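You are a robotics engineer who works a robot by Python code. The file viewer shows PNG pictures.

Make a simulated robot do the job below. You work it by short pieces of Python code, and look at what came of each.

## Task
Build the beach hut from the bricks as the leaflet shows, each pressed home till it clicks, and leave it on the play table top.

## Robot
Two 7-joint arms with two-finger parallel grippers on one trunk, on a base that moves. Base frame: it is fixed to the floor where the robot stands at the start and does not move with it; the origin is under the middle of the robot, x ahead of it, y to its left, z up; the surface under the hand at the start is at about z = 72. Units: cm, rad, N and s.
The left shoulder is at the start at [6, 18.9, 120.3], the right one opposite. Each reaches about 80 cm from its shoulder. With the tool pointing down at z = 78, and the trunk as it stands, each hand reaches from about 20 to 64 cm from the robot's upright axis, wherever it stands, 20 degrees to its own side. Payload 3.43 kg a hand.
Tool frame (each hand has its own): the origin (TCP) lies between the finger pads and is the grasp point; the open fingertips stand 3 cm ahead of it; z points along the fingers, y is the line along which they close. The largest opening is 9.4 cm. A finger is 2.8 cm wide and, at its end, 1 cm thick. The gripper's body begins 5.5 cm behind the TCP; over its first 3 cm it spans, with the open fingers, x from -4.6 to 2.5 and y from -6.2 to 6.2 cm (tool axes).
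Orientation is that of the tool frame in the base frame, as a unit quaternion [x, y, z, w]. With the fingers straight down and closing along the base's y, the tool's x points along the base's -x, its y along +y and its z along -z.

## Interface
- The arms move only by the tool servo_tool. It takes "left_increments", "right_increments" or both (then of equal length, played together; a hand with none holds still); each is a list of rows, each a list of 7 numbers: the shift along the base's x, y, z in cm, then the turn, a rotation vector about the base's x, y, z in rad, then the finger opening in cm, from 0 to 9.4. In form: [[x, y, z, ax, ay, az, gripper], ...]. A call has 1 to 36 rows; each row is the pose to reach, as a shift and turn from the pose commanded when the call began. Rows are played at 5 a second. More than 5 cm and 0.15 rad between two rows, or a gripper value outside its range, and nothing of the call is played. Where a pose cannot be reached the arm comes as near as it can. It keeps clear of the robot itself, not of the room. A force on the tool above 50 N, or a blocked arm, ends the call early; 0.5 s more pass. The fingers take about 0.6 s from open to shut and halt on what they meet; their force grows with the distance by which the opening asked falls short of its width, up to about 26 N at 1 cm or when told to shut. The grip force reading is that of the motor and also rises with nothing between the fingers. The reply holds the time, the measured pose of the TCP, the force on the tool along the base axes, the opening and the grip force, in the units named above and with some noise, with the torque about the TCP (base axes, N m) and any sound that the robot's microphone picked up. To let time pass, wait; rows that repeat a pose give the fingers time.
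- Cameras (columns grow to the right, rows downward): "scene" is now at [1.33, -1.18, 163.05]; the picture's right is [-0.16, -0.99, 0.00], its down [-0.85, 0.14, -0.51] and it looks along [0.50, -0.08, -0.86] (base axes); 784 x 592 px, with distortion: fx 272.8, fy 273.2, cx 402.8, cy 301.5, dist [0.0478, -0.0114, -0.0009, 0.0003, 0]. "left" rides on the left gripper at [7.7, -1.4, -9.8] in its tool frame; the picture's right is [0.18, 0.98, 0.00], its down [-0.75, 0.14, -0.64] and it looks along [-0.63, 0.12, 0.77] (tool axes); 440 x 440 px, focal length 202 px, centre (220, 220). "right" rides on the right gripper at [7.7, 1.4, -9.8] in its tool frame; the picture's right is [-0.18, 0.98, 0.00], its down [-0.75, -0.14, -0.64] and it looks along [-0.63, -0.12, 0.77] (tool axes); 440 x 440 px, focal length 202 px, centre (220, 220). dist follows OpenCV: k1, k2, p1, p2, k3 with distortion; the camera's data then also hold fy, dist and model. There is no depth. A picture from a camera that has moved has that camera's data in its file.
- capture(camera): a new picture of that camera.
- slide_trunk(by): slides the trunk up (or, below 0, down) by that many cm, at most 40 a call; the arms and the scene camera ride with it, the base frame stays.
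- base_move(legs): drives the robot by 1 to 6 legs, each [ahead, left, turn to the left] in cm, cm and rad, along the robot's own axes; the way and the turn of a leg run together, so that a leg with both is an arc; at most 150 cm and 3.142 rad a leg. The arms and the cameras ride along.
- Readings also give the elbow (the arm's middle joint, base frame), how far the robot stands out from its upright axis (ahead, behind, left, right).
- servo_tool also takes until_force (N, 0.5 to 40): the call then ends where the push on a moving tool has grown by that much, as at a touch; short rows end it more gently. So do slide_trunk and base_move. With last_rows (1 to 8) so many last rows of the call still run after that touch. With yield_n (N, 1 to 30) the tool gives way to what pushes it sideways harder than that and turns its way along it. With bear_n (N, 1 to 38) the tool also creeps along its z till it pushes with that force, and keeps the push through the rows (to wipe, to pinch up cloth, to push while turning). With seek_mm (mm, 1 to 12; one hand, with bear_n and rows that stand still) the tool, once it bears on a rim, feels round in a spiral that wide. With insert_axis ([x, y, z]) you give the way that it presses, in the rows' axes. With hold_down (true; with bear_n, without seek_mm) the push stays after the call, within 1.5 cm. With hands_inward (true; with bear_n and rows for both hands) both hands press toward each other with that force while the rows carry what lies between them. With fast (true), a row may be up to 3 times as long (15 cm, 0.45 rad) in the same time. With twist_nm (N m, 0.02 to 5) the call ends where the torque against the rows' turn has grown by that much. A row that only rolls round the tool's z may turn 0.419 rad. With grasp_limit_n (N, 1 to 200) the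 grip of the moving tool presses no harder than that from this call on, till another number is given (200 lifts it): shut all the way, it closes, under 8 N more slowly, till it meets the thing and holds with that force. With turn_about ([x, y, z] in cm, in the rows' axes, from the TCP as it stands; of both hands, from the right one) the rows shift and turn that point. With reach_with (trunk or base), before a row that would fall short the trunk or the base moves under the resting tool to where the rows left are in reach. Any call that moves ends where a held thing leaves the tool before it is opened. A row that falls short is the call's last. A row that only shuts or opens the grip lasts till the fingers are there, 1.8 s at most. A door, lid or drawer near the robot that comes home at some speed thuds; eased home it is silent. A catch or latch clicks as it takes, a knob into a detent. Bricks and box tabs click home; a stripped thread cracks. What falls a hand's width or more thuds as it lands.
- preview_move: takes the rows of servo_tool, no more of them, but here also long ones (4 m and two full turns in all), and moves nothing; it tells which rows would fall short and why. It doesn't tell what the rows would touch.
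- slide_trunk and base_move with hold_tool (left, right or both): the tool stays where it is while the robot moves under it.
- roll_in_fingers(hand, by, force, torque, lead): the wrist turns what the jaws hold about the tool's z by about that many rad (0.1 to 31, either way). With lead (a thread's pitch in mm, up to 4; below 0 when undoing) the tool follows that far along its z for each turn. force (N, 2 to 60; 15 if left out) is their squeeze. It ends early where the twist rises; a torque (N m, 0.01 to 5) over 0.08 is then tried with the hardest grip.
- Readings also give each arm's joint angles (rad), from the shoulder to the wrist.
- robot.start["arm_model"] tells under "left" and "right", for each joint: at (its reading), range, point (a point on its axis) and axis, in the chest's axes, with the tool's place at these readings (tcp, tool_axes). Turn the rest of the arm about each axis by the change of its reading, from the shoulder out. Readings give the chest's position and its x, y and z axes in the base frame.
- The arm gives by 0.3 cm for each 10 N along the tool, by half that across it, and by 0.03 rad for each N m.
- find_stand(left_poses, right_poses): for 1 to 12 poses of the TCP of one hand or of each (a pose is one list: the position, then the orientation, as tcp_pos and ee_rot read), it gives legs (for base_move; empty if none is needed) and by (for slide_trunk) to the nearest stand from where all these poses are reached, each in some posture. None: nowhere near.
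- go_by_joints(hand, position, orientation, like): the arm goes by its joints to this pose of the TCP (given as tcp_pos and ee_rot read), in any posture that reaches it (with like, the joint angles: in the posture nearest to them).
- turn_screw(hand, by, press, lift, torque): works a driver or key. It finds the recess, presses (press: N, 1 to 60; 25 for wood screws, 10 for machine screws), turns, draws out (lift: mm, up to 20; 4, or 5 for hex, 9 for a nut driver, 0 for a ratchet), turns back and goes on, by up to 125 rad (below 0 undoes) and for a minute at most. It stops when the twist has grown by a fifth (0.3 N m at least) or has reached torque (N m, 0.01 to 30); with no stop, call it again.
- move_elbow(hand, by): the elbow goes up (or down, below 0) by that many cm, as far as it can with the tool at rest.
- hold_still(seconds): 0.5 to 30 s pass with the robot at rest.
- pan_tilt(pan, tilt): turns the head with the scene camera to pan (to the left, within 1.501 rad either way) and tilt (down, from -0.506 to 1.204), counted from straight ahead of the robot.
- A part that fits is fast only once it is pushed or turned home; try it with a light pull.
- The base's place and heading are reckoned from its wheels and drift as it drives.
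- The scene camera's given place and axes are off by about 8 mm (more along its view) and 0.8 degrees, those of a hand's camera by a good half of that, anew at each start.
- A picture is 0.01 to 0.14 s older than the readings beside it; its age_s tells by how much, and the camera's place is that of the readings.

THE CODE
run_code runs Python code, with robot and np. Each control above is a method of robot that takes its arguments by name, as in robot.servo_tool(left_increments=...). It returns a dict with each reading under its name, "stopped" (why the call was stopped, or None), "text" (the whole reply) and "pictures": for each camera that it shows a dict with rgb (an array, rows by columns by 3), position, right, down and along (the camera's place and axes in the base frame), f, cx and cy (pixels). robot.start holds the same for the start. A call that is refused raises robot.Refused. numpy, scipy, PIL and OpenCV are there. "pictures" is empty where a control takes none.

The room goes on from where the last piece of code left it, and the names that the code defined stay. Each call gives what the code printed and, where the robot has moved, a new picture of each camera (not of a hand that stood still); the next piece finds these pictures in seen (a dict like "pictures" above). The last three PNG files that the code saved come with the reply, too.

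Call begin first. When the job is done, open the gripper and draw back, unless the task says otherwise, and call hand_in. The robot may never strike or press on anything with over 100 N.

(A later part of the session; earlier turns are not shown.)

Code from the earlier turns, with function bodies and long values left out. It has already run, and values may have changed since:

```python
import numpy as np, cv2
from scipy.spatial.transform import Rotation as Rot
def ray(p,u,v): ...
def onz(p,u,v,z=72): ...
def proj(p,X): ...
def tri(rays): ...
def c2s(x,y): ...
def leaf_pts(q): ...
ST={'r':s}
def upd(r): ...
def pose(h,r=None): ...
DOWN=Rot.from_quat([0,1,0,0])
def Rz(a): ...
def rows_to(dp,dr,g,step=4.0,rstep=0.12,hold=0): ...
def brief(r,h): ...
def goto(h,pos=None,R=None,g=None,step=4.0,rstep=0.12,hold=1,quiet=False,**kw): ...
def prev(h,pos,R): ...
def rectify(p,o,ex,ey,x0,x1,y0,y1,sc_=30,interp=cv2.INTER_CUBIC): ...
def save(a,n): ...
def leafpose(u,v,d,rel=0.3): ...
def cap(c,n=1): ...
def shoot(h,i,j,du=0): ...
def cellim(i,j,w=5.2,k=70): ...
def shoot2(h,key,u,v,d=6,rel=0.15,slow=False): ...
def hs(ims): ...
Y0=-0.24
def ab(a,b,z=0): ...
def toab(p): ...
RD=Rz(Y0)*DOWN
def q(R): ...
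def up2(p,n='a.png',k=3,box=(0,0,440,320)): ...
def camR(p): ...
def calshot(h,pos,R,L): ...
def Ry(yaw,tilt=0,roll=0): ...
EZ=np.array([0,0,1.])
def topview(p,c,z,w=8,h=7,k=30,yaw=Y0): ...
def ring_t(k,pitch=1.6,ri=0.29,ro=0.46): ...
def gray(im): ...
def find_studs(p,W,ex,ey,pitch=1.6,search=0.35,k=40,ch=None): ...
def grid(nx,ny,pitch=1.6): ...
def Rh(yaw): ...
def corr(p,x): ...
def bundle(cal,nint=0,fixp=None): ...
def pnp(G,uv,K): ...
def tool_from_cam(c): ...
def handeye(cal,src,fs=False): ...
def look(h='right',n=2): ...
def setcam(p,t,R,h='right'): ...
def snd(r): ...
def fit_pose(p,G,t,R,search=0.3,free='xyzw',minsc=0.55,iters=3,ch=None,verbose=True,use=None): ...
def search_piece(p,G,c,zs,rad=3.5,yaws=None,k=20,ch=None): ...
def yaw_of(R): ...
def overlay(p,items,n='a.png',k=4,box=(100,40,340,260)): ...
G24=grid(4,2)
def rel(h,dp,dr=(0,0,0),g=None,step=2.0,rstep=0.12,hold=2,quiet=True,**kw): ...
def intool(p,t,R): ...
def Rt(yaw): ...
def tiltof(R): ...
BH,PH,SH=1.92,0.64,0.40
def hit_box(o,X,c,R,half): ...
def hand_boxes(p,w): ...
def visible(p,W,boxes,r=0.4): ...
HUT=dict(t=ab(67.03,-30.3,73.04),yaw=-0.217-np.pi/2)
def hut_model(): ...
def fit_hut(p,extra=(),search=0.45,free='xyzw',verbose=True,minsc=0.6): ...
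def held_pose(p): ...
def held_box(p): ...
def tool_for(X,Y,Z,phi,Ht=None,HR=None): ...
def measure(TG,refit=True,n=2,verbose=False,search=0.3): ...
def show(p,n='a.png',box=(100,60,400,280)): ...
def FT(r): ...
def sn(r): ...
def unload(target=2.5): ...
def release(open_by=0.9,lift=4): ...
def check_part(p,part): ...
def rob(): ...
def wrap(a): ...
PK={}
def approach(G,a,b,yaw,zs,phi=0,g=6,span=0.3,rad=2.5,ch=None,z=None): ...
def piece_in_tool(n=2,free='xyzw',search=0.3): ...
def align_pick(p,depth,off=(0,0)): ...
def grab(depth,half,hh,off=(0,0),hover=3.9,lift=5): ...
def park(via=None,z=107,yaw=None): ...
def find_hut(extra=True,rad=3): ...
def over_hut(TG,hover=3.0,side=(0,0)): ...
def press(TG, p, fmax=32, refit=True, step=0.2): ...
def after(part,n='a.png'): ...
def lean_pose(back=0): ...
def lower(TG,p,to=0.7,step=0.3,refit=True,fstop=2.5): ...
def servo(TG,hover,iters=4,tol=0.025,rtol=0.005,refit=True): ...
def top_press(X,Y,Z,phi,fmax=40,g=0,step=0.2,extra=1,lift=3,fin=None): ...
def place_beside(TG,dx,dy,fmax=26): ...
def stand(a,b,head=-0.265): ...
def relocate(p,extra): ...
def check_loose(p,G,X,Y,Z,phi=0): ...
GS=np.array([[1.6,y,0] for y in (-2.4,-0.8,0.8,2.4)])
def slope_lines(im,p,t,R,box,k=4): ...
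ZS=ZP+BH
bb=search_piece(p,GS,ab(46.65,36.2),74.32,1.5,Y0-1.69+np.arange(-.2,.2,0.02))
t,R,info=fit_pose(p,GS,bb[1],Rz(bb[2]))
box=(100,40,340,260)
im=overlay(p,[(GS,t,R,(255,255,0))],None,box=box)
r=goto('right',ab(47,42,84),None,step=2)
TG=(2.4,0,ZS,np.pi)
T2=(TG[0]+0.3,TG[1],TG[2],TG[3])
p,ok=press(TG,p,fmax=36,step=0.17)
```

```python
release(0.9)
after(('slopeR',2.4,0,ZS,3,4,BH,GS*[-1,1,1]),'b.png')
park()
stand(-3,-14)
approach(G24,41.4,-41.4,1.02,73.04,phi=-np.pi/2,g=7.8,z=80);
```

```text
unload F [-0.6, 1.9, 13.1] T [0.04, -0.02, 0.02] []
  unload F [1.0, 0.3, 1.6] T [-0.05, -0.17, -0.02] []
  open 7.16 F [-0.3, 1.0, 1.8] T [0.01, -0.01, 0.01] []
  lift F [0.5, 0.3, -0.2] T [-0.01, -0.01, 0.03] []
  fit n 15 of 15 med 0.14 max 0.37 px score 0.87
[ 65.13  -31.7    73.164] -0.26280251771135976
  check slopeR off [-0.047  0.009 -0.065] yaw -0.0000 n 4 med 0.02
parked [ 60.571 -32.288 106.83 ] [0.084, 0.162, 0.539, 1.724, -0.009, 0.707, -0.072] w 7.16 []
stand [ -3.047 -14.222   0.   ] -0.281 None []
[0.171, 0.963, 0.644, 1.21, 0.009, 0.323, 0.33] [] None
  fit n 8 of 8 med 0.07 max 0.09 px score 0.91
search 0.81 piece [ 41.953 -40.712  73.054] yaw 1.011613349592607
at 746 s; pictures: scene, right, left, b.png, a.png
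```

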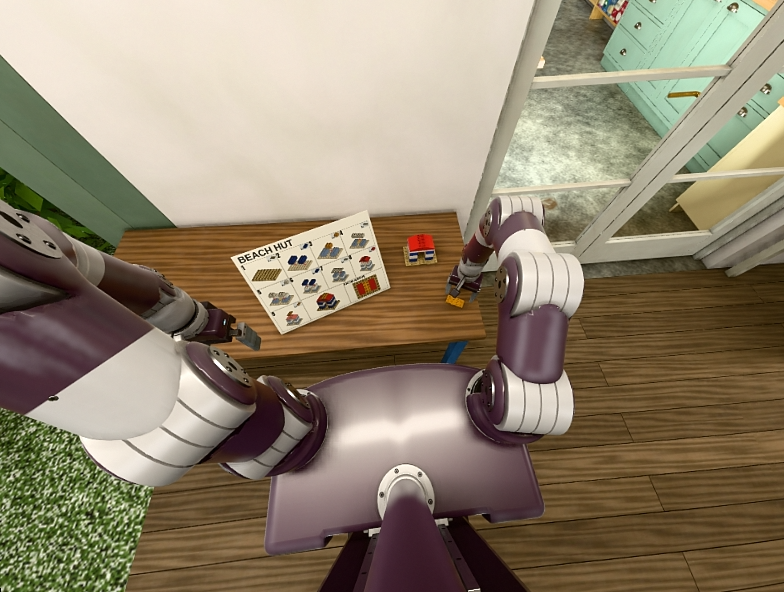

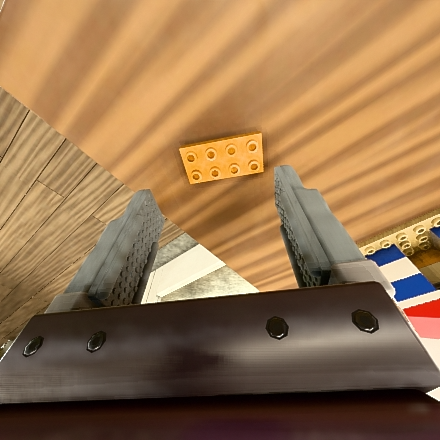

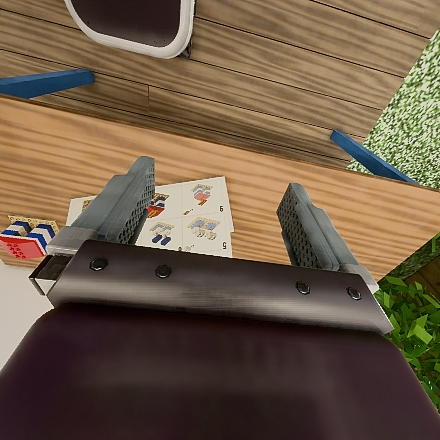

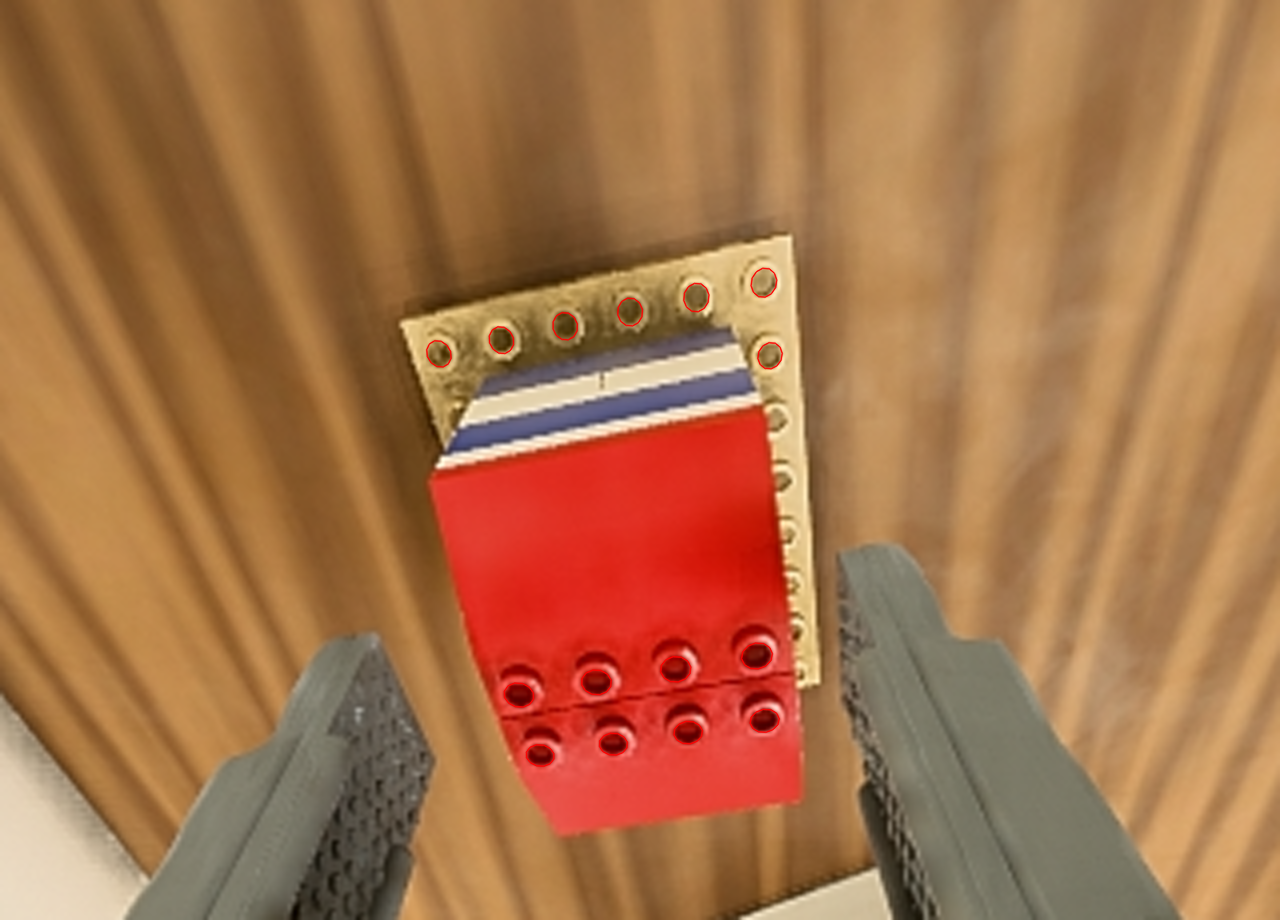

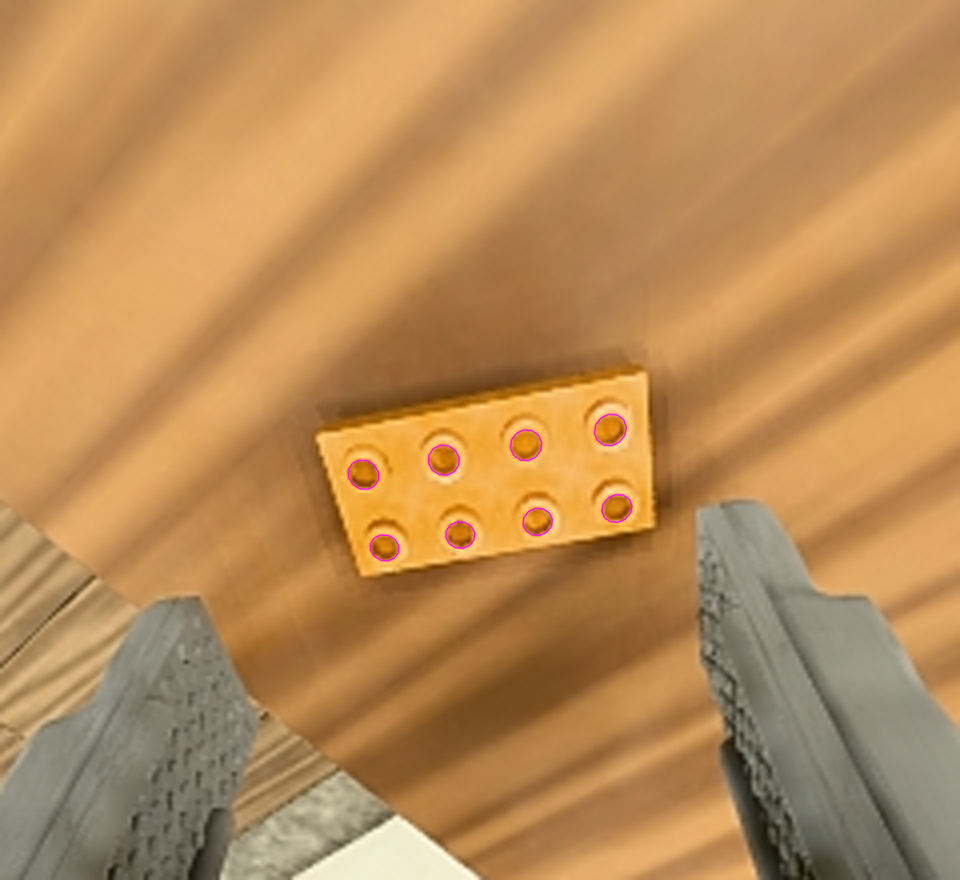

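```python
grab(2.08,[3.2,1.6,PH/2],PH,hover=4.0,lift=4)
assert 6.0<ST['r']['right_gripper_width']<6.5
park()
stand(19,-9)
ZR=ZS+PH
TG=(0,0,ZR,-np.pi/2)
tt,RT=tool_for(TG[0],TG[1],TG[2]+5,TG[3]); print((RT*RD.inv()).as_rotvec())
over_hut(TG,1.0)
p=look('right',2); relocate(p,[held_box(p)])
show(p,'b.png',box=(80,20,380,280))
```

```text
in tool [0.513 0.682 6.821] rot [ 0.002 -0.002  0.009] n 8 med 0.08 j6 0.323
  in tool [ 0.103 -0.083  4.109] rot [-0.005  0.002  0.   ] n 8 med 0.10 j6 0.304
  in tool [-0.038 -0.056  2.399] rot [ 0.005  0.005 -0.001] n 8 med 0.07 j6 0.279
  in tool [-0.035  0.037  2.102] rot [-0.001 -0.004 -0.001] n 8 med 0.05 j6 0.295
F [0.1, 0.0, 0.4] T [-0.01, -0.01, -0.03] []
closed 6.33 26.2 F [-0.4, 0.2, -1.0] T [0.01, 0.01, -0.03] []
  in tool [-0.055 -0.041  2.094] rot [-0.002 -0.006  0.005] n 8 med 0.08 j6 0.298
lifted 6.31 F [0.8, 0.2, 0.0] T [-0.02, -0.01, -0.01] []
  fit n 8 of 8 med 0.10 max 0.20 px score 0.86
in hand [-0.057 -0.042  2.099] [-0.002 -0.006  0.005]
parked [ 37.972 -37.962 106.8  ] [0.093, 0.173, 0.538, 1.717, -0.002, 0.707, -0.091] w 6.3 []
stand [18.838 -8.743  0.   ] -0.265 None []
[-0.006  0.005  1.553]
[0.07, 0.656, 0.625, 1.414, -0.017, 0.44, -1.639] []
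hut [ 65.039 -31.556  73.173] -0.2601321871328701 moved [-0.055  0.162  0.01 ] n 10 med 0.10 [9.4, 3.9]
at 762 s; pictures: scene, right, left, a.png, b.png
```

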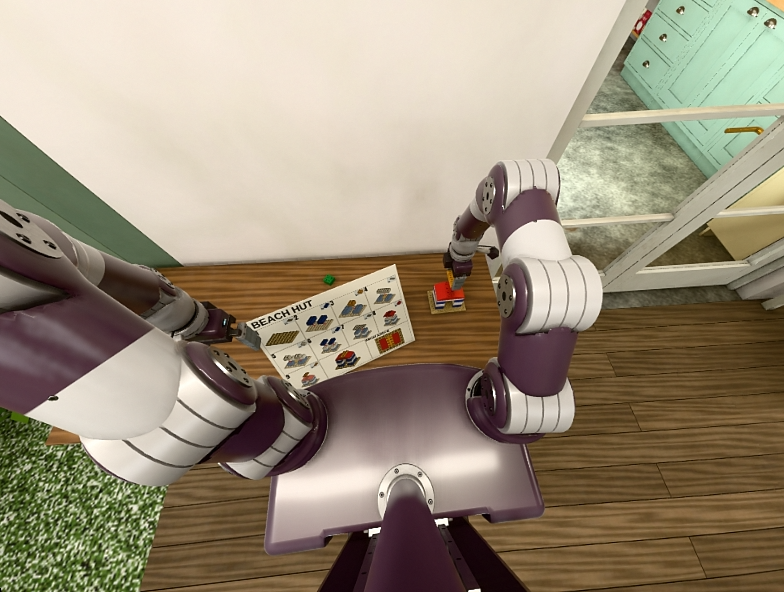

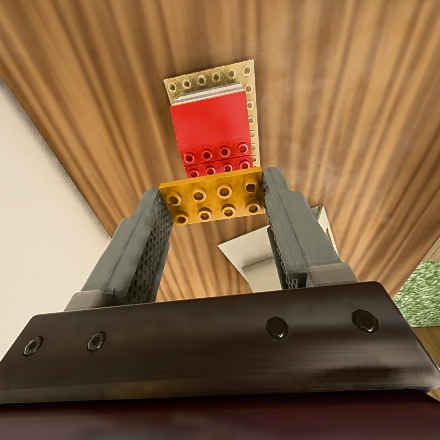

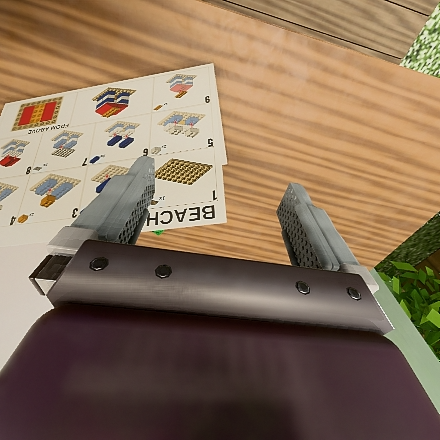

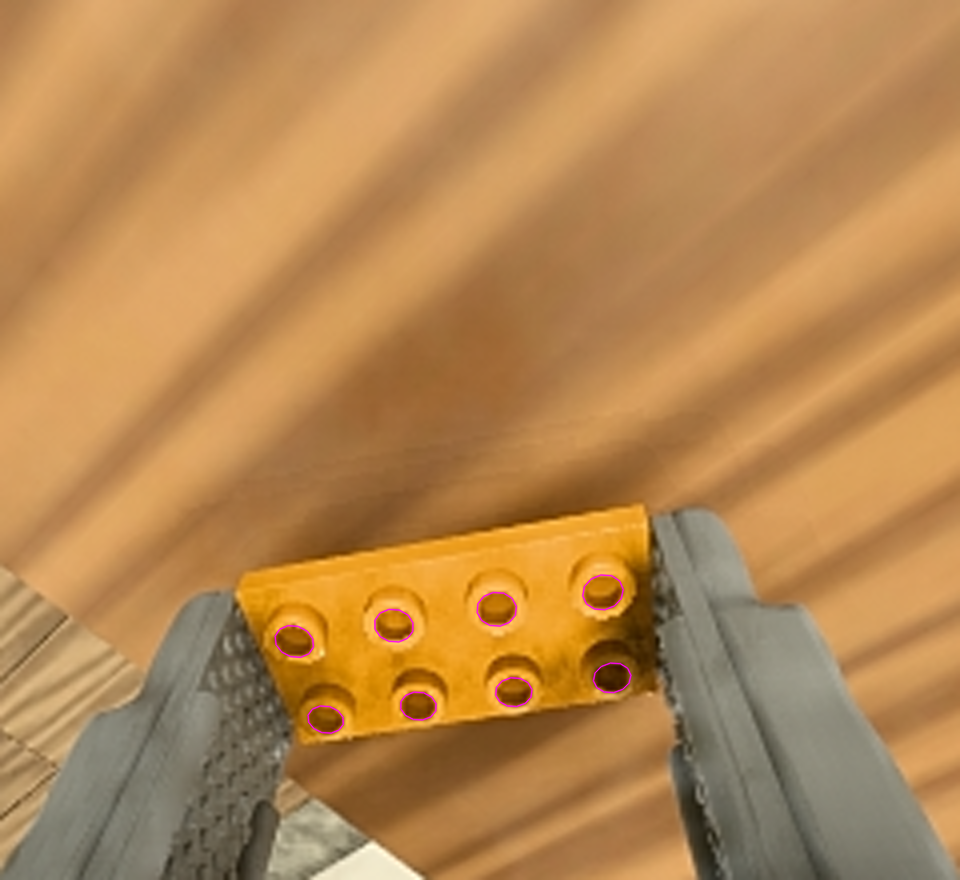

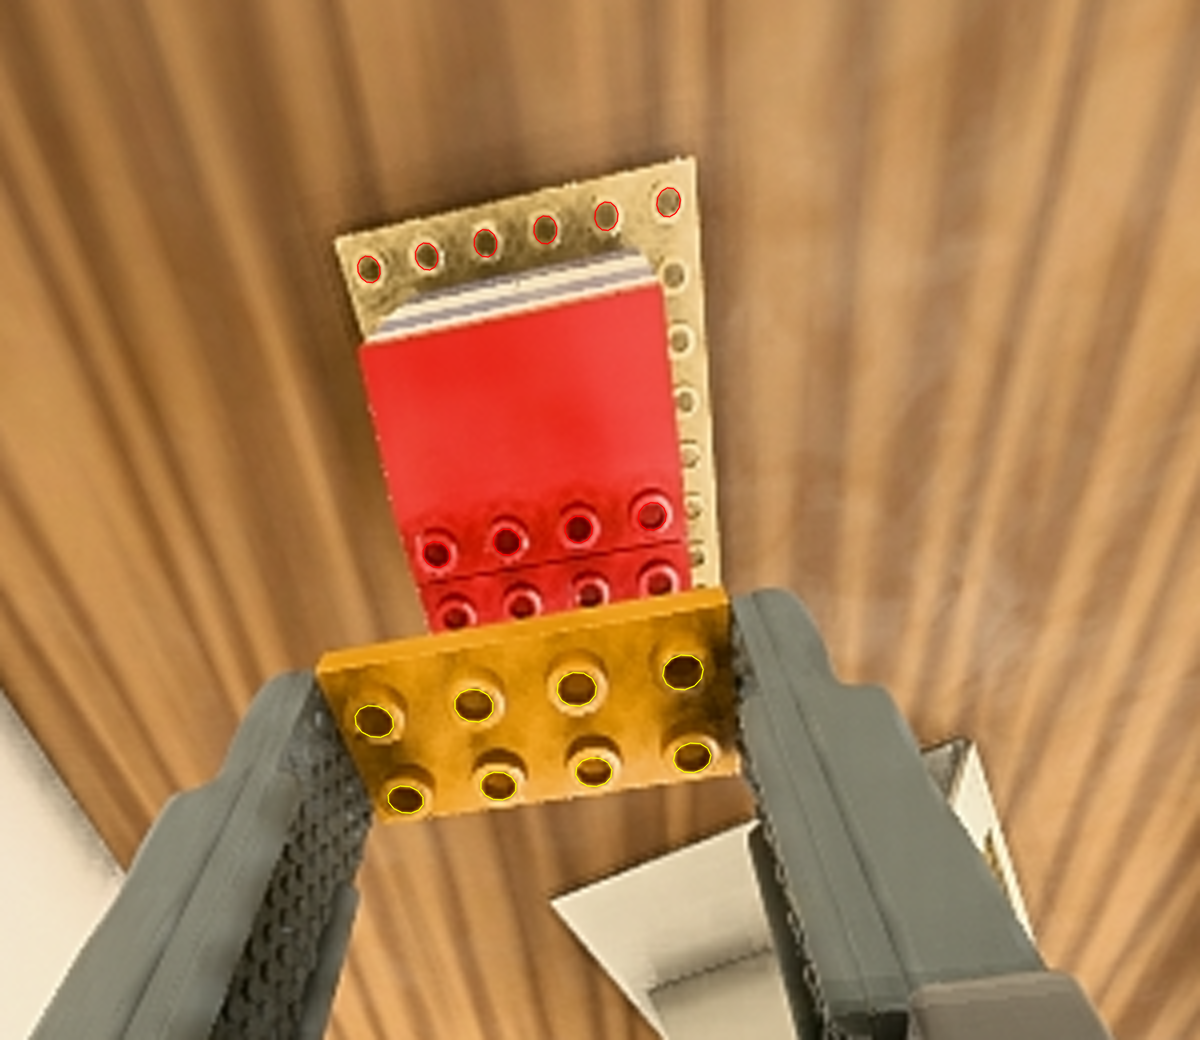

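```python
p=servo(TG,2.5,2,tol=0.12,rtol=0.01)
p=servo(TG,0.75,7,tol=0.03,rtol=0.005)
p,ok=press(TG,p,fmax=27,step=0.17); print(ok)
show(p,'b.png',box=(80,20,380,280))
```

```text
err [0.155 0.056 6.167] rot [-0.003 -0.001  0.006] hutn 10 med 0.10 | inhand d [ 0.014  0.01  -0.021] yaw -0.0007 n 8
err [-0.063  0.084  2.497] rot [-0.002 -0.001  0.005] hutn 6 med 0.16 | inhand d [ 0.019  0.011 -0.029] yaw -0.0012 n 8
err [-0.063  0.084  2.493] rot [-0.002 -0.001  0.005] hutn 6 med 0.16 | inhand d [ 0.019  0.011 -0.029] yaw -0.0012 n 8
err [ 0.017 -0.022  0.634] rot [-0.002  0.002 -0.003] hutn 6 med 0.12 | inhand d [ 0.018  0.011 -0.025] yaw -0.0012 n 8
F [0.1, 0.4, 0.3] T [0.04, 0.01, -0.02] []
err [-0.028 -0.014  0.554] rot [-0.003  0.    -0.004] hutn 6 med 0.18 | inhand d [ 0.019  0.011 -0.027] yaw -0.0011 n 8
F [0.6, 0.4, 0.6] T [0.03, 0.0, 0.01] []
err [-0.041  0.012  0.333] rot [-0.003 -0.    -0.002] hutn 6 med 0.16 | inhand d [ 0.017  0.011 -0.025] yaw -0.0010 n 8
F [-0.9, 0.1, 4.0] T [0.01, -0.01, 0.03] []
err [-0.045  0.025  0.29 ] rot [-0.003 -0.    -0.002] hutn 6 med 0.15 | inhand d [ 0.017  0.011 -0.025] yaw -0.0011 n 8
F [-1.6, -0.2, 9.3] T [0.02, 0.09, 0.04] []
err [-0.053  0.029  0.278] rot [-0.005  0.    -0.002] hutn 6 med 0.18 | inhand d [ 0.016  0.01  -0.023] yaw -0.0012 n 8
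F [1.2, 1.4, 10.8] T [0.05, 0.08, 0.09] []
err [-0.044  0.024  0.279] rot [-0.003 -0.002 -0.002] hutn 6 med 0.15 | inhand d [ 0.02   0.01  -0.029] yaw -0.0011 n 8
F [-0.4, 0.9, 15.6] T [0.03, 0.05, 0.06] []
err [-0.048  0.024  0.22 ] rot [-0.004 -0.004 -0.001] hutn 6 med 0.12 | inhand d [ 0.018  0.01  -0.027] yaw -0.0010 n 8
F [-1.0, 0.2, 20.7] T [0.05, 0.05, 0.03] []
err [-0.046  0.026  0.199] rot [-0.005 -0.004 -0.   ] hutn 6 med 0.09 | inhand d [ 0.016  0.01  -0.024] yaw -0.0010 n 8
F [-1.2, 0.4, 19.4] T [0.0, 0.06, 0.05] []
err [-0.033  0.012  0.082] rot [-0.004 -0.006 -0.001] hutn 6 med 0.20 | inhand d [ 0.016  0.01  -0.024] yaw -0.0010 n 8
F [-2.2, -2.0, 20.4] T [-0.01, 0.12, 0.01] []
err [-0.04   0.033 -0.031] rot [-0.005 -0.004 -0.002] hutn 6 med 0.15 | inhand d [ 0.02   0.009 -0.035] yaw 0.0001 n 8
F [-2.7, -0.2, 24.5] T [0.1, 0.18, 0.04] ['heard: click']
err [-0.05   0.03  -0.044] rot [-0.003 -0.003 -0.002] hutn 6 med 0.16 | inhand d [ 0.019  0.009 -0.035] yaw 0.0001 n 8
True
at 774 s; pictures: scene, right, b.png
```

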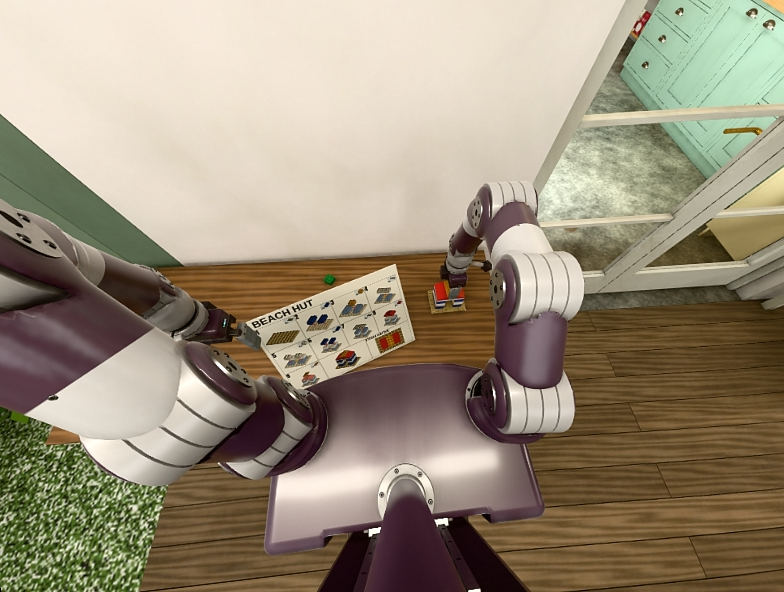

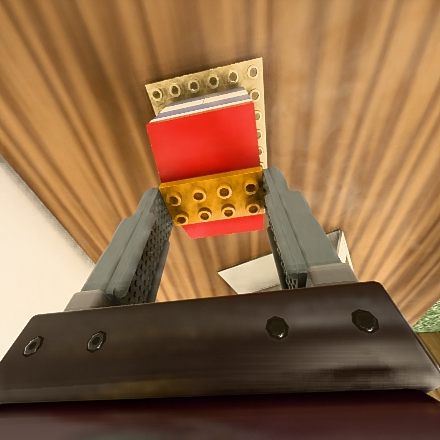

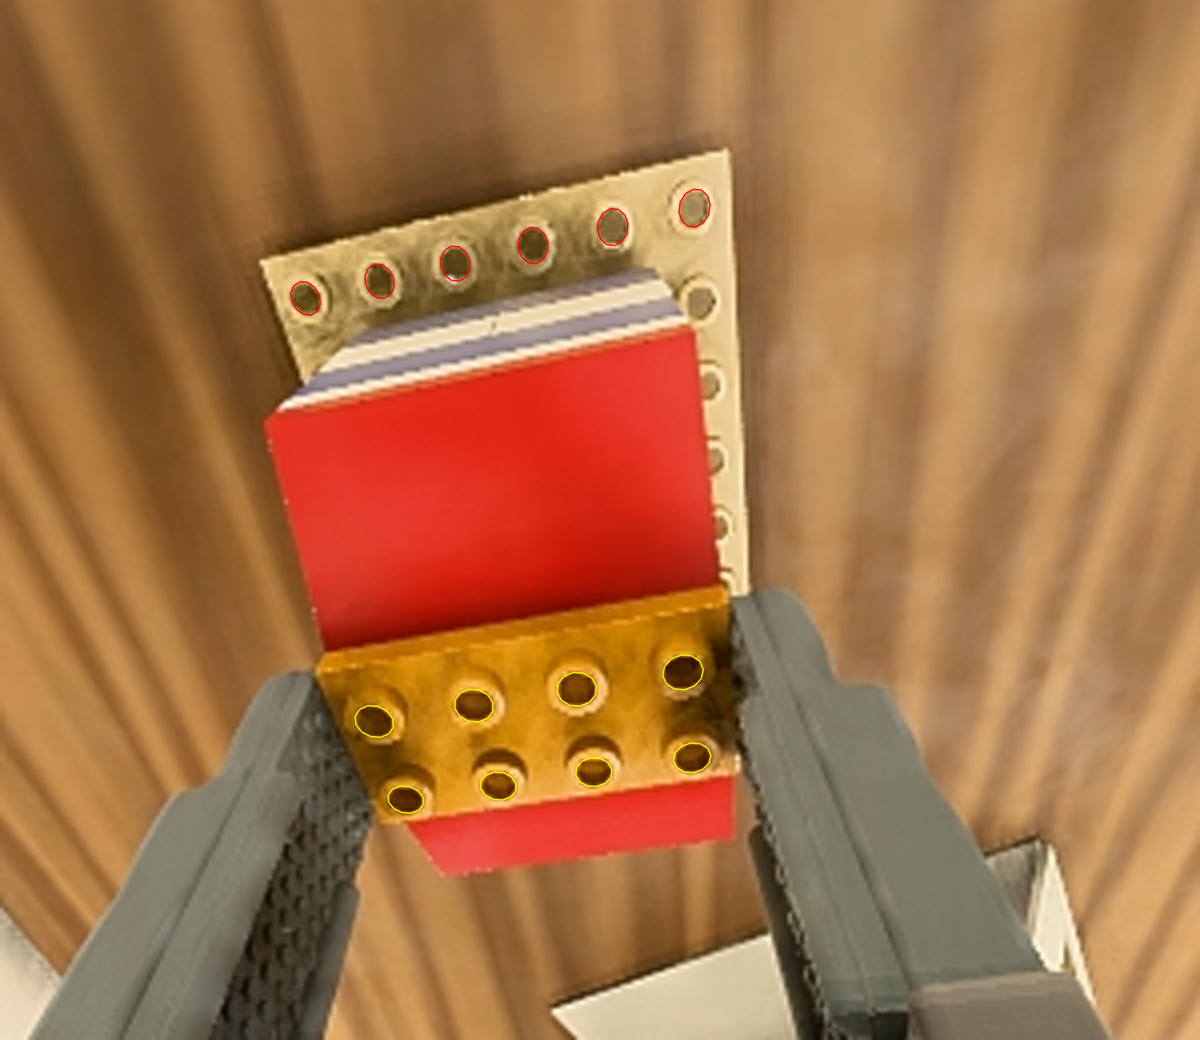

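```python
release(0.9)
after(('ridge',0,0,ZR,2,4,PH,grid(2,4)),'c.png')
print(top_press(0,0,ZR,np.pi,fmax=24,step=0.3))
goto('right',HUT['t']+[0,0,20],None,g=9.4,step=2.5,hold=3)
Hc=toab(HUT['t'])
# side view from the right
r=goto('right',ab(Hc[0],Hc[1]-11,92),Ry(np.pi/2),step=2.5)
Rs=Rz(Y0+np.pi/2)*Rot.from_rotvec([0,-0.45,0])*DOWN
t=prev('right',ab(Hc[0],Hc[1]-12,81),Rs); print(t)
if 'every row' in t:
    r=goto('right',ab(Hc[0],Hc[1]-12,81),Rs,step=2,hold=2,until_force=5)
    pA=look('right',4)
    Rh_=Rz(HUT['yaw'])
    save(rectify(pA,HUT['t']+Rh_.apply([4.8,0,0]),Rh_.apply([0,1,0]),EZ,-7,7,-2,11,60),'a.png')
    r=goto('right',ab(Hc[0],Hc[1]-12,92),Ry(np.pi/2),step=2.5)
```

```text
unload F [-0.5, -3.2, 10.9] T [0.03, 0.01, 0.03] []
  unload F [1.4, 0.0, 3.3] T [0.05, -0.03, 0.05] []
  open 7.21 F [-0.3, -0.7, -0.8] T [-0.01, 0.01, 0.0] []
  lift F [-0.8, -0.1, 0.4] T [-0.02, -0.02, 0.01] []
  fit n 14 of 14 med 0.15 max 0.33 px score 0.90
[ 65.064 -31.699  73.098] -0.26304258604775876
  check ridge off [-0.022  0.007 -0.038] yaw 0.0017 n 8 med 0.04
  tip off [-0.031  0.078  0.324]
   F [0.1, -1.1, 0.0] T [-0.01, 0.02, 0.02] tip [0.036 0.063 0.046] []
   F [0.5, 0.1, 5.2] T [0.0, 0.0, 0.03] tip [ 0.044  0.056 -0.036] []
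   F [-0.7, -1.1, 13.4] T [-0.03, 0.07, -0.01] tip [ 0.055  0.059 -0.024] []
   F [-1.5, -0.1, 21.8] T [0.1, 0.08, 0.03] tip [ 0.053  0.044 -0.035] []
   F [-1.0, 0.4, 24.0] T [0.07, 0.11, 0.0] tip [ 0.053  0.045 -0.035] []
   F [-1.7, -2.7, 28.1] T [0.08, 0.16, 0.01] tip [ 0.042  0.044 -0.044] []
  unload F [-1.0, -2.0, 13.5] T [0.0, 0.06, 0.02] []
  unload F [1.3, -1.5, 3.3] T [-0.04, -0.05, -0.02] []
  lift F [-0.7, -0.3, 0.2] T [0.06, 0.0, 0.01] []
False
right p [ 55.75 -46.17  93.  ] rv [0.004 0.004 1.31 ] F [0.1, -0.2, -0.9] T [0.0, -0.01, -0.03] w 9.41 gf 0.1 stop None
right p [ 52.77 -57.08  92.04] rv [ 0.004 -0.006  1.327] F [-0.1, 0.4, -1.3] T [-0.02, 0.02, 0.01] w 9.41 gf 0.1 stop None
every row is in reach
right p [ 53.16 -58.09  81.09] rv [ 0.293 -0.384  1.309] F [-0.1, -0.1, 0.0] T [0.01, 0.0, -0.02] w 9.41 gf 0.1 stop None
right p [ 52.74 -57.48  91.93] rv [-0.004  0.002  1.324] F [0.6, 0.0, -0.5] T [-0.06, -0.01, 0.0] w 9.41 gf 0.0 stop None
at 798 s; pictures: scene, right, c.png, a.png
```

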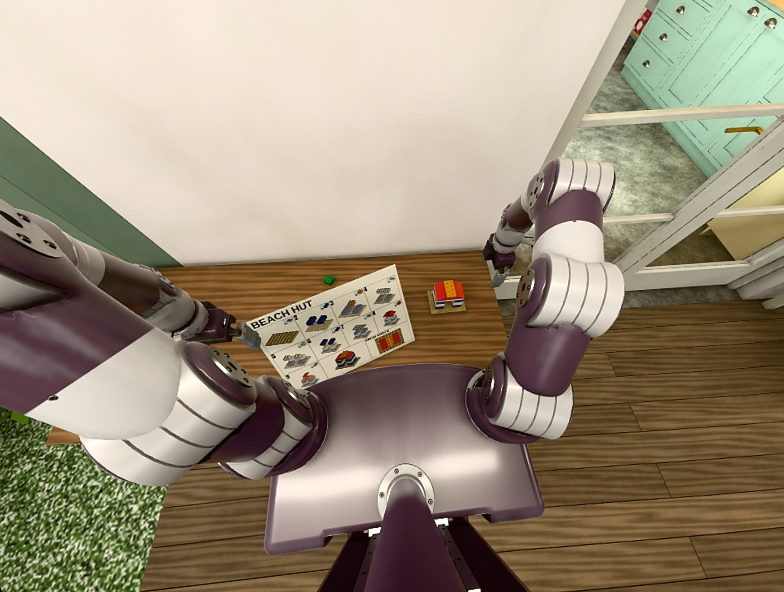

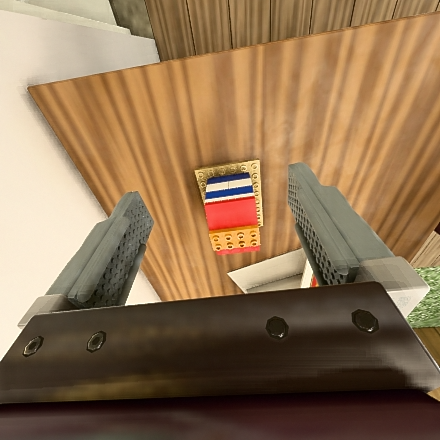

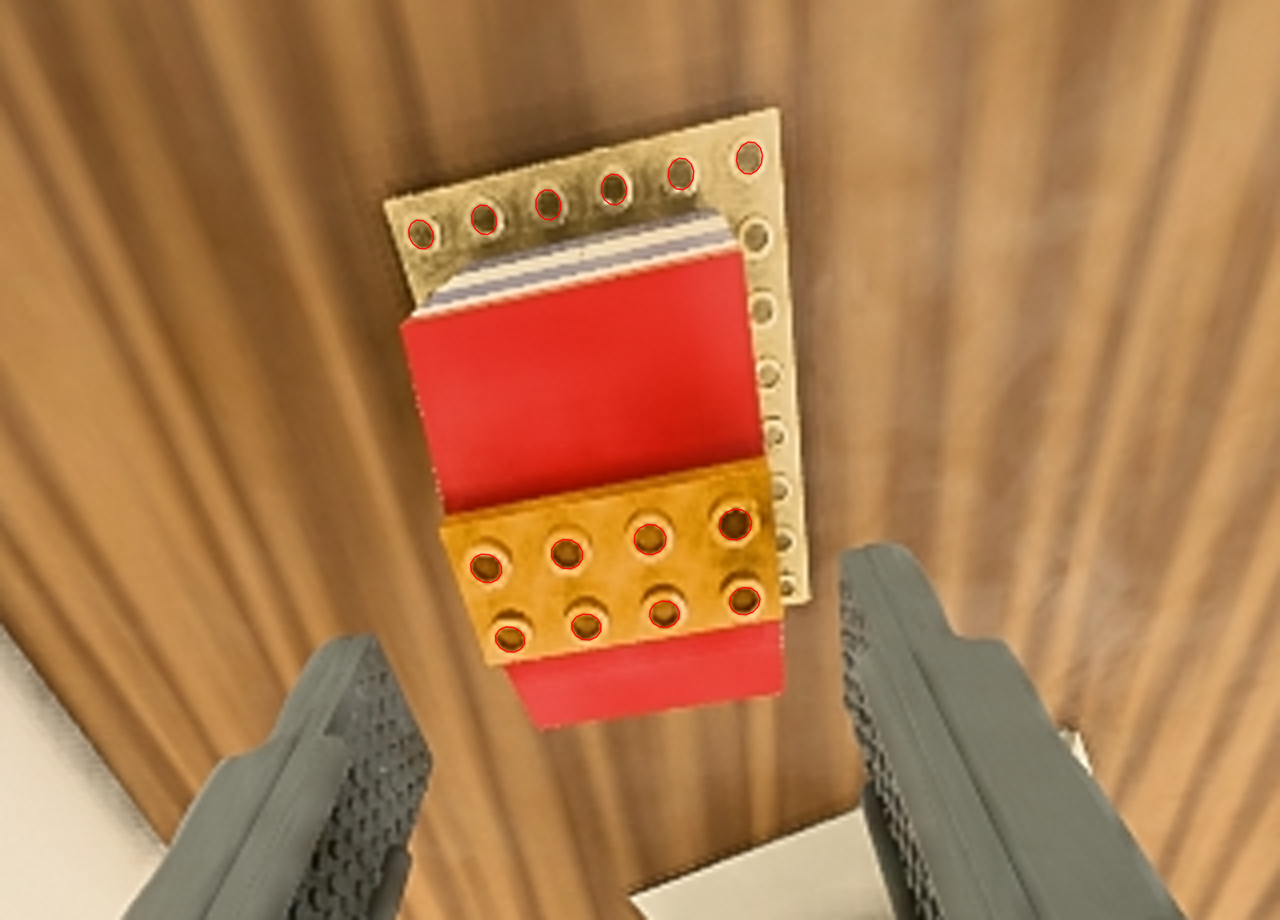

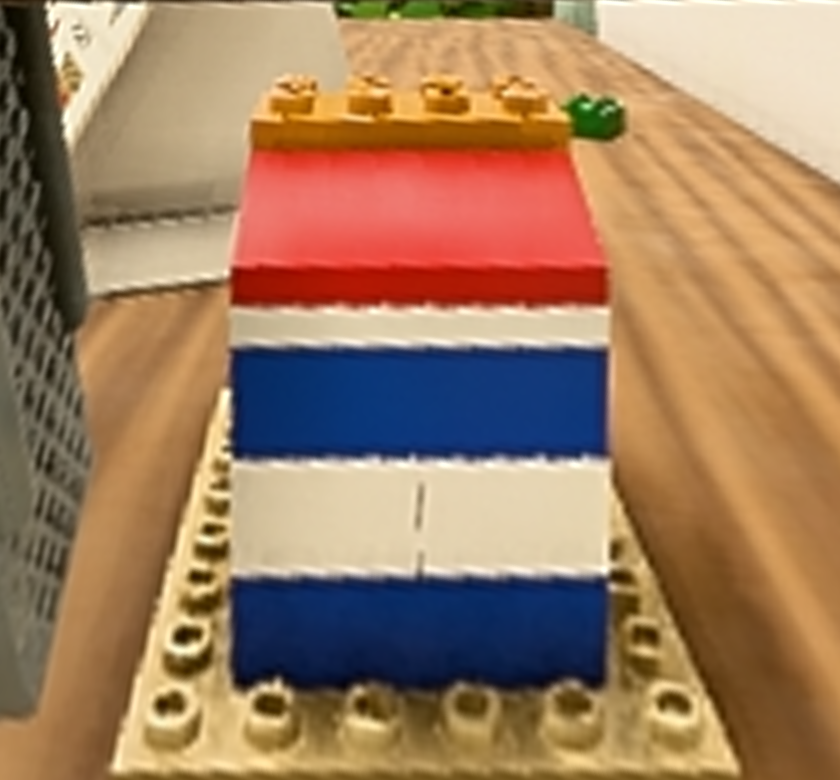

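```python
park()
stand(0,-9)
r=goto('right',ab(52,-34,96),Ry(0.15),step=3)
r=goto('right',ab(52.5,-34,79),Ry(0.15),step=2.5,hold=2,until_force=5); print(r['right_joint angles'])
pF=look('right',4); Rh_=Rz(HUT['yaw'])
save(rectify(pF,HUT['t']+Rh_.apply([0,-3.2,0]),Rh_.apply([1,0,0]),EZ,-9,9,-3,11,55),'a.png')
r=goto('right',ab(50,-34,88),None,step=2.5,hold=2)
pF2=look('right',4)
save(cv2.resize(pF2['rgb'][130:310,130:330][::-1,::-1],None,fx=5,fy=5,interpolation=cv2.INTER_CUBIC),'b.png')
park()
r=upd(robot.hold_still(seconds=2)); print(r['text'])
ps=cap('scene',2)
save(cv2.resize(ps['rgb'][190:370,200:520],None,fx=4,fy=4,interpolation=cv2.INTER_CUBIC),'c.png')
```

```text
parked [ 60.177 -31.602 107.01 ] [0.084, 0.161, 0.539, 1.723, 0.005, 0.71, -0.086] w 9.41 []
stand [-0.207 -8.915  0.   ] -0.266 None []
right p [ 42.37 -45.5   96.09] rv [-0.004  0.    -0.092] F [0.1, 0.2, -0.1] T [0.02, -0.02, 0.03] w 9.41 gf 0.0 stop None
right p [ 42.95 -45.52  78.92] rv [ 0.004  0.002 -0.092] F [0.7, 0.0, 0.6] T [0.03, -0.01, 0.04] w 9.41 gf 0.0 stop None
[0.098, 1.196, 0.466, 0.946, 0.007, 0.534, -0.279]
right p [ 40.57 -44.88  87.9 ] rv [ 0.004  0.002 -0.092] F [-0.6, 0.0, 0.2] T [-0.01, 0.01, 0.0] w 9.41 gf 0.0 stop None
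parked [ 41.139 -32.266 106.9  ] [0.087, 0.147, 0.55, 1.737, 0.002, 0.71, -0.091] w 9.41 []
time_s: 820.2
left_tcp_pos: [30.33, 17.7, 107.92]
left_ee_rot: [0.133, 0.991, -0.003, 0.0]
left_ft_force: [-1.5, 0.1, 0.5]
left_mean force: [0.05, 0.03, 0.07]
left_torque: [0.02, -0.01, 0.02]
left_gripper_width: 9.39
left_grip_force: 0.3
left_joint angles: [0.709, 0.035, 0.204, 2.405, 0.01, 0.499, -0.714]
left_elbow: [15.86, 10.74, 150.46]
right_tcp_pos: [32.26, -41.11, 106.9]
right_ee_rot: [0.132, 0.991, 0.001, 0.0]
right_ft_force: [0.5, -0.5, 0.5]
right_mean force: [-0.03, -0.09, -0.15]
right_torque: [-0.02, -0.05, 0.03]
right_gripper_width: 9.41
right_grip_force: 0.1
right_joint angles: [0.087, 0.148, 0.548, 1.735, 0.002, 0.712, -0.093]
right_elbow: [13.28, -33.95, 145.72]
trunk travel left (down, up): [-77.3, 21.7]
robot x, y, heading: [-2.31, -8.61, -0.266]
stands out: [46.0, 25.0, 40.4, 28.2]
chest position: [-1.71, -9.02, 120.05]
chest axes: [[0.9645, -0.2642, -0.0009], [0.2642, 0.9645, -0.0003], [0.0009, 0.0, 1.0]]
head pan, tilt: [-0.101, 1.098]
at 820 s; pictures: scene, right, left, a.png, b.png, c.png
```

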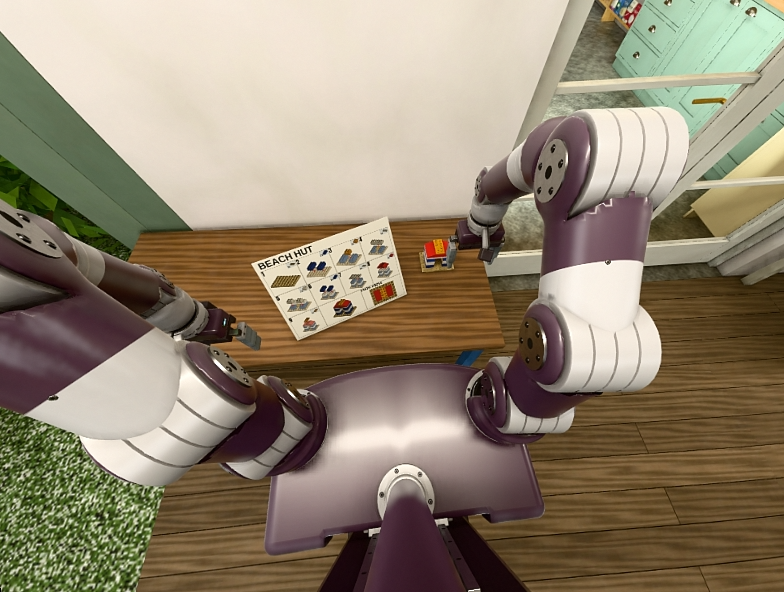

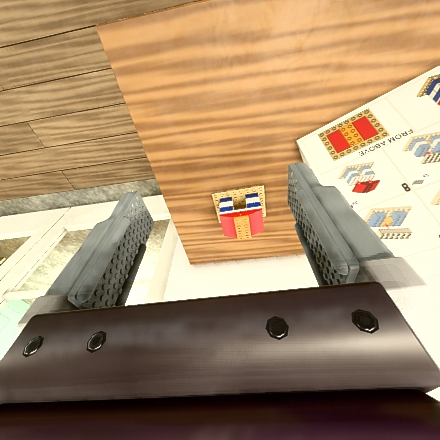

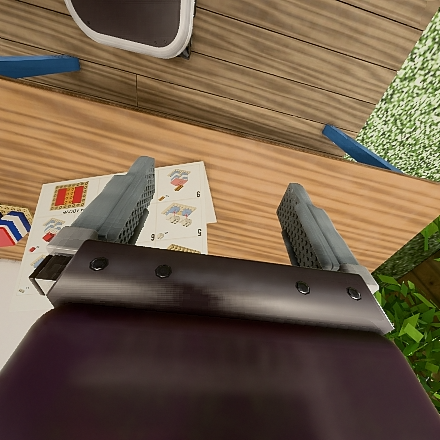

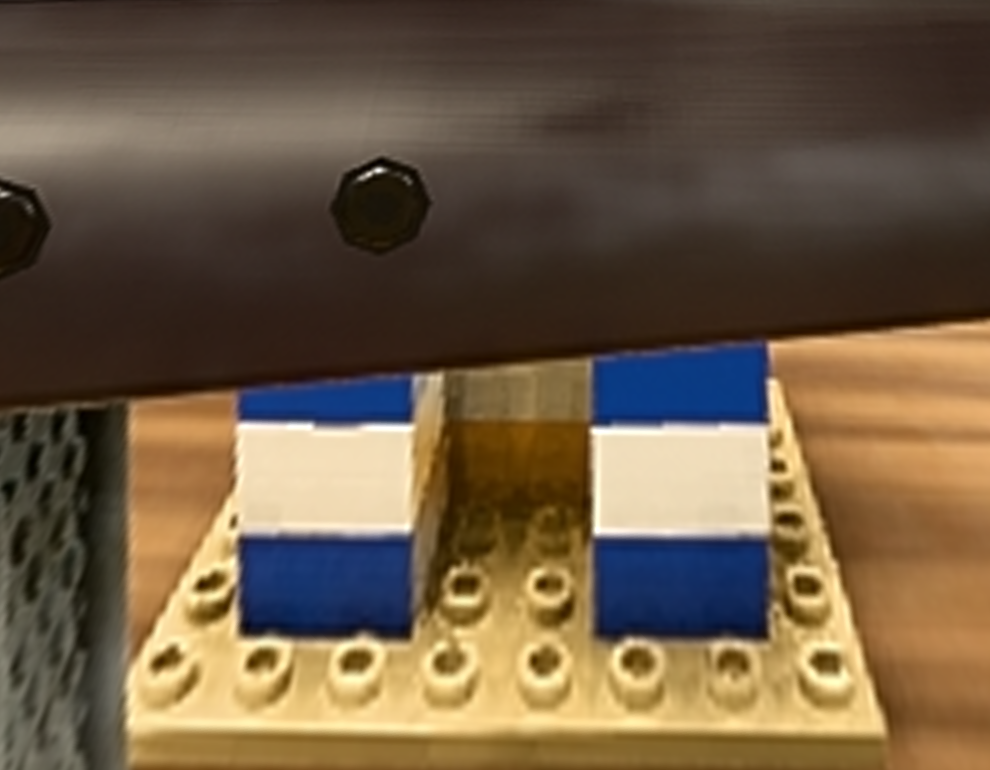

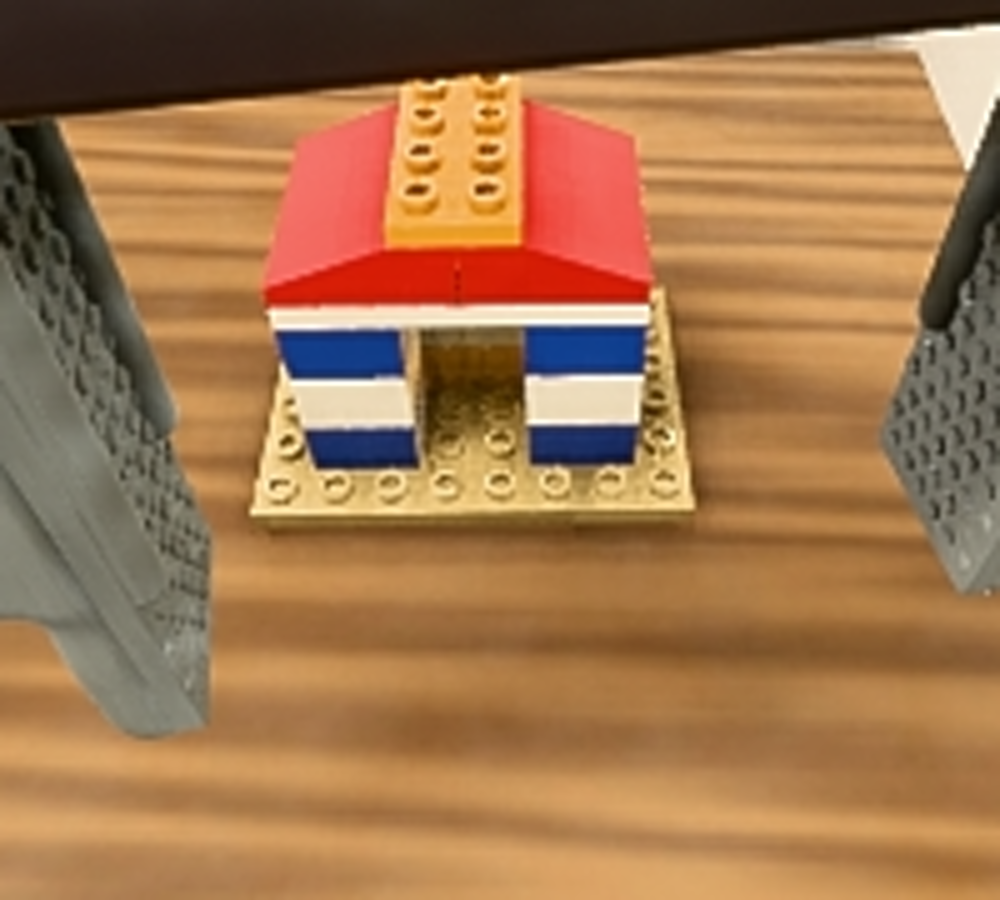

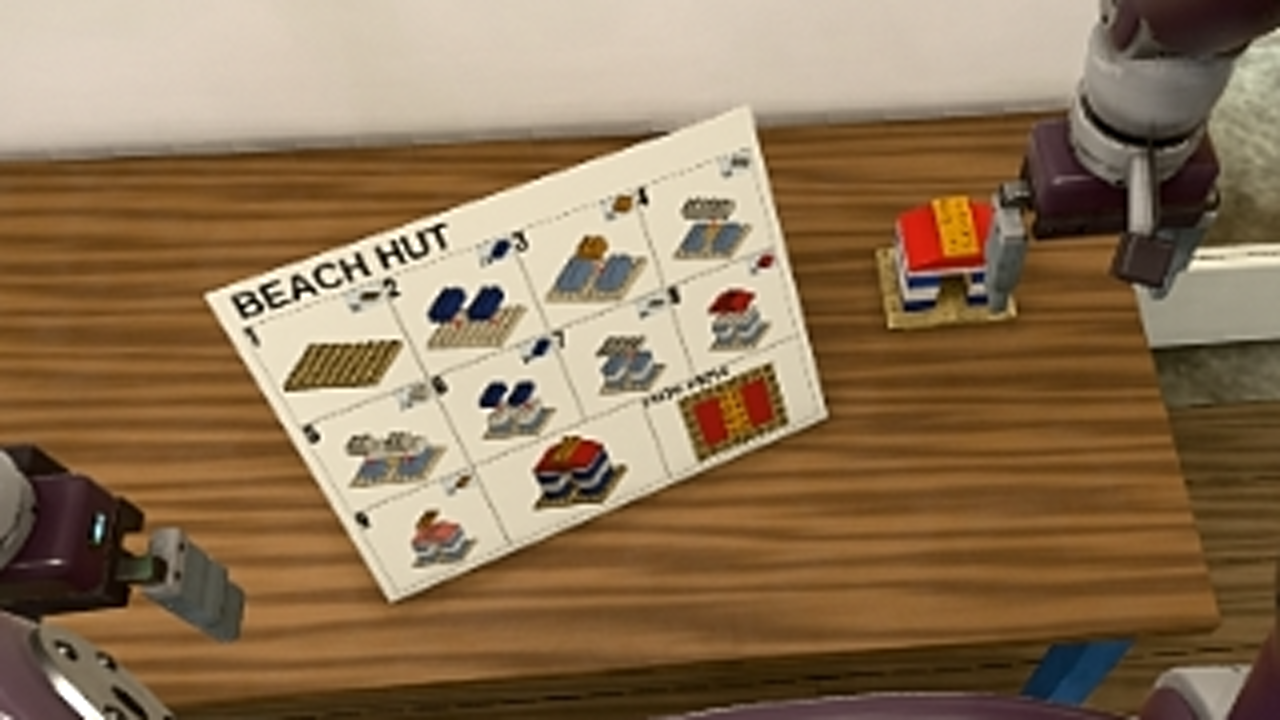

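Request:
hand_in()

```text
Handed in.
```

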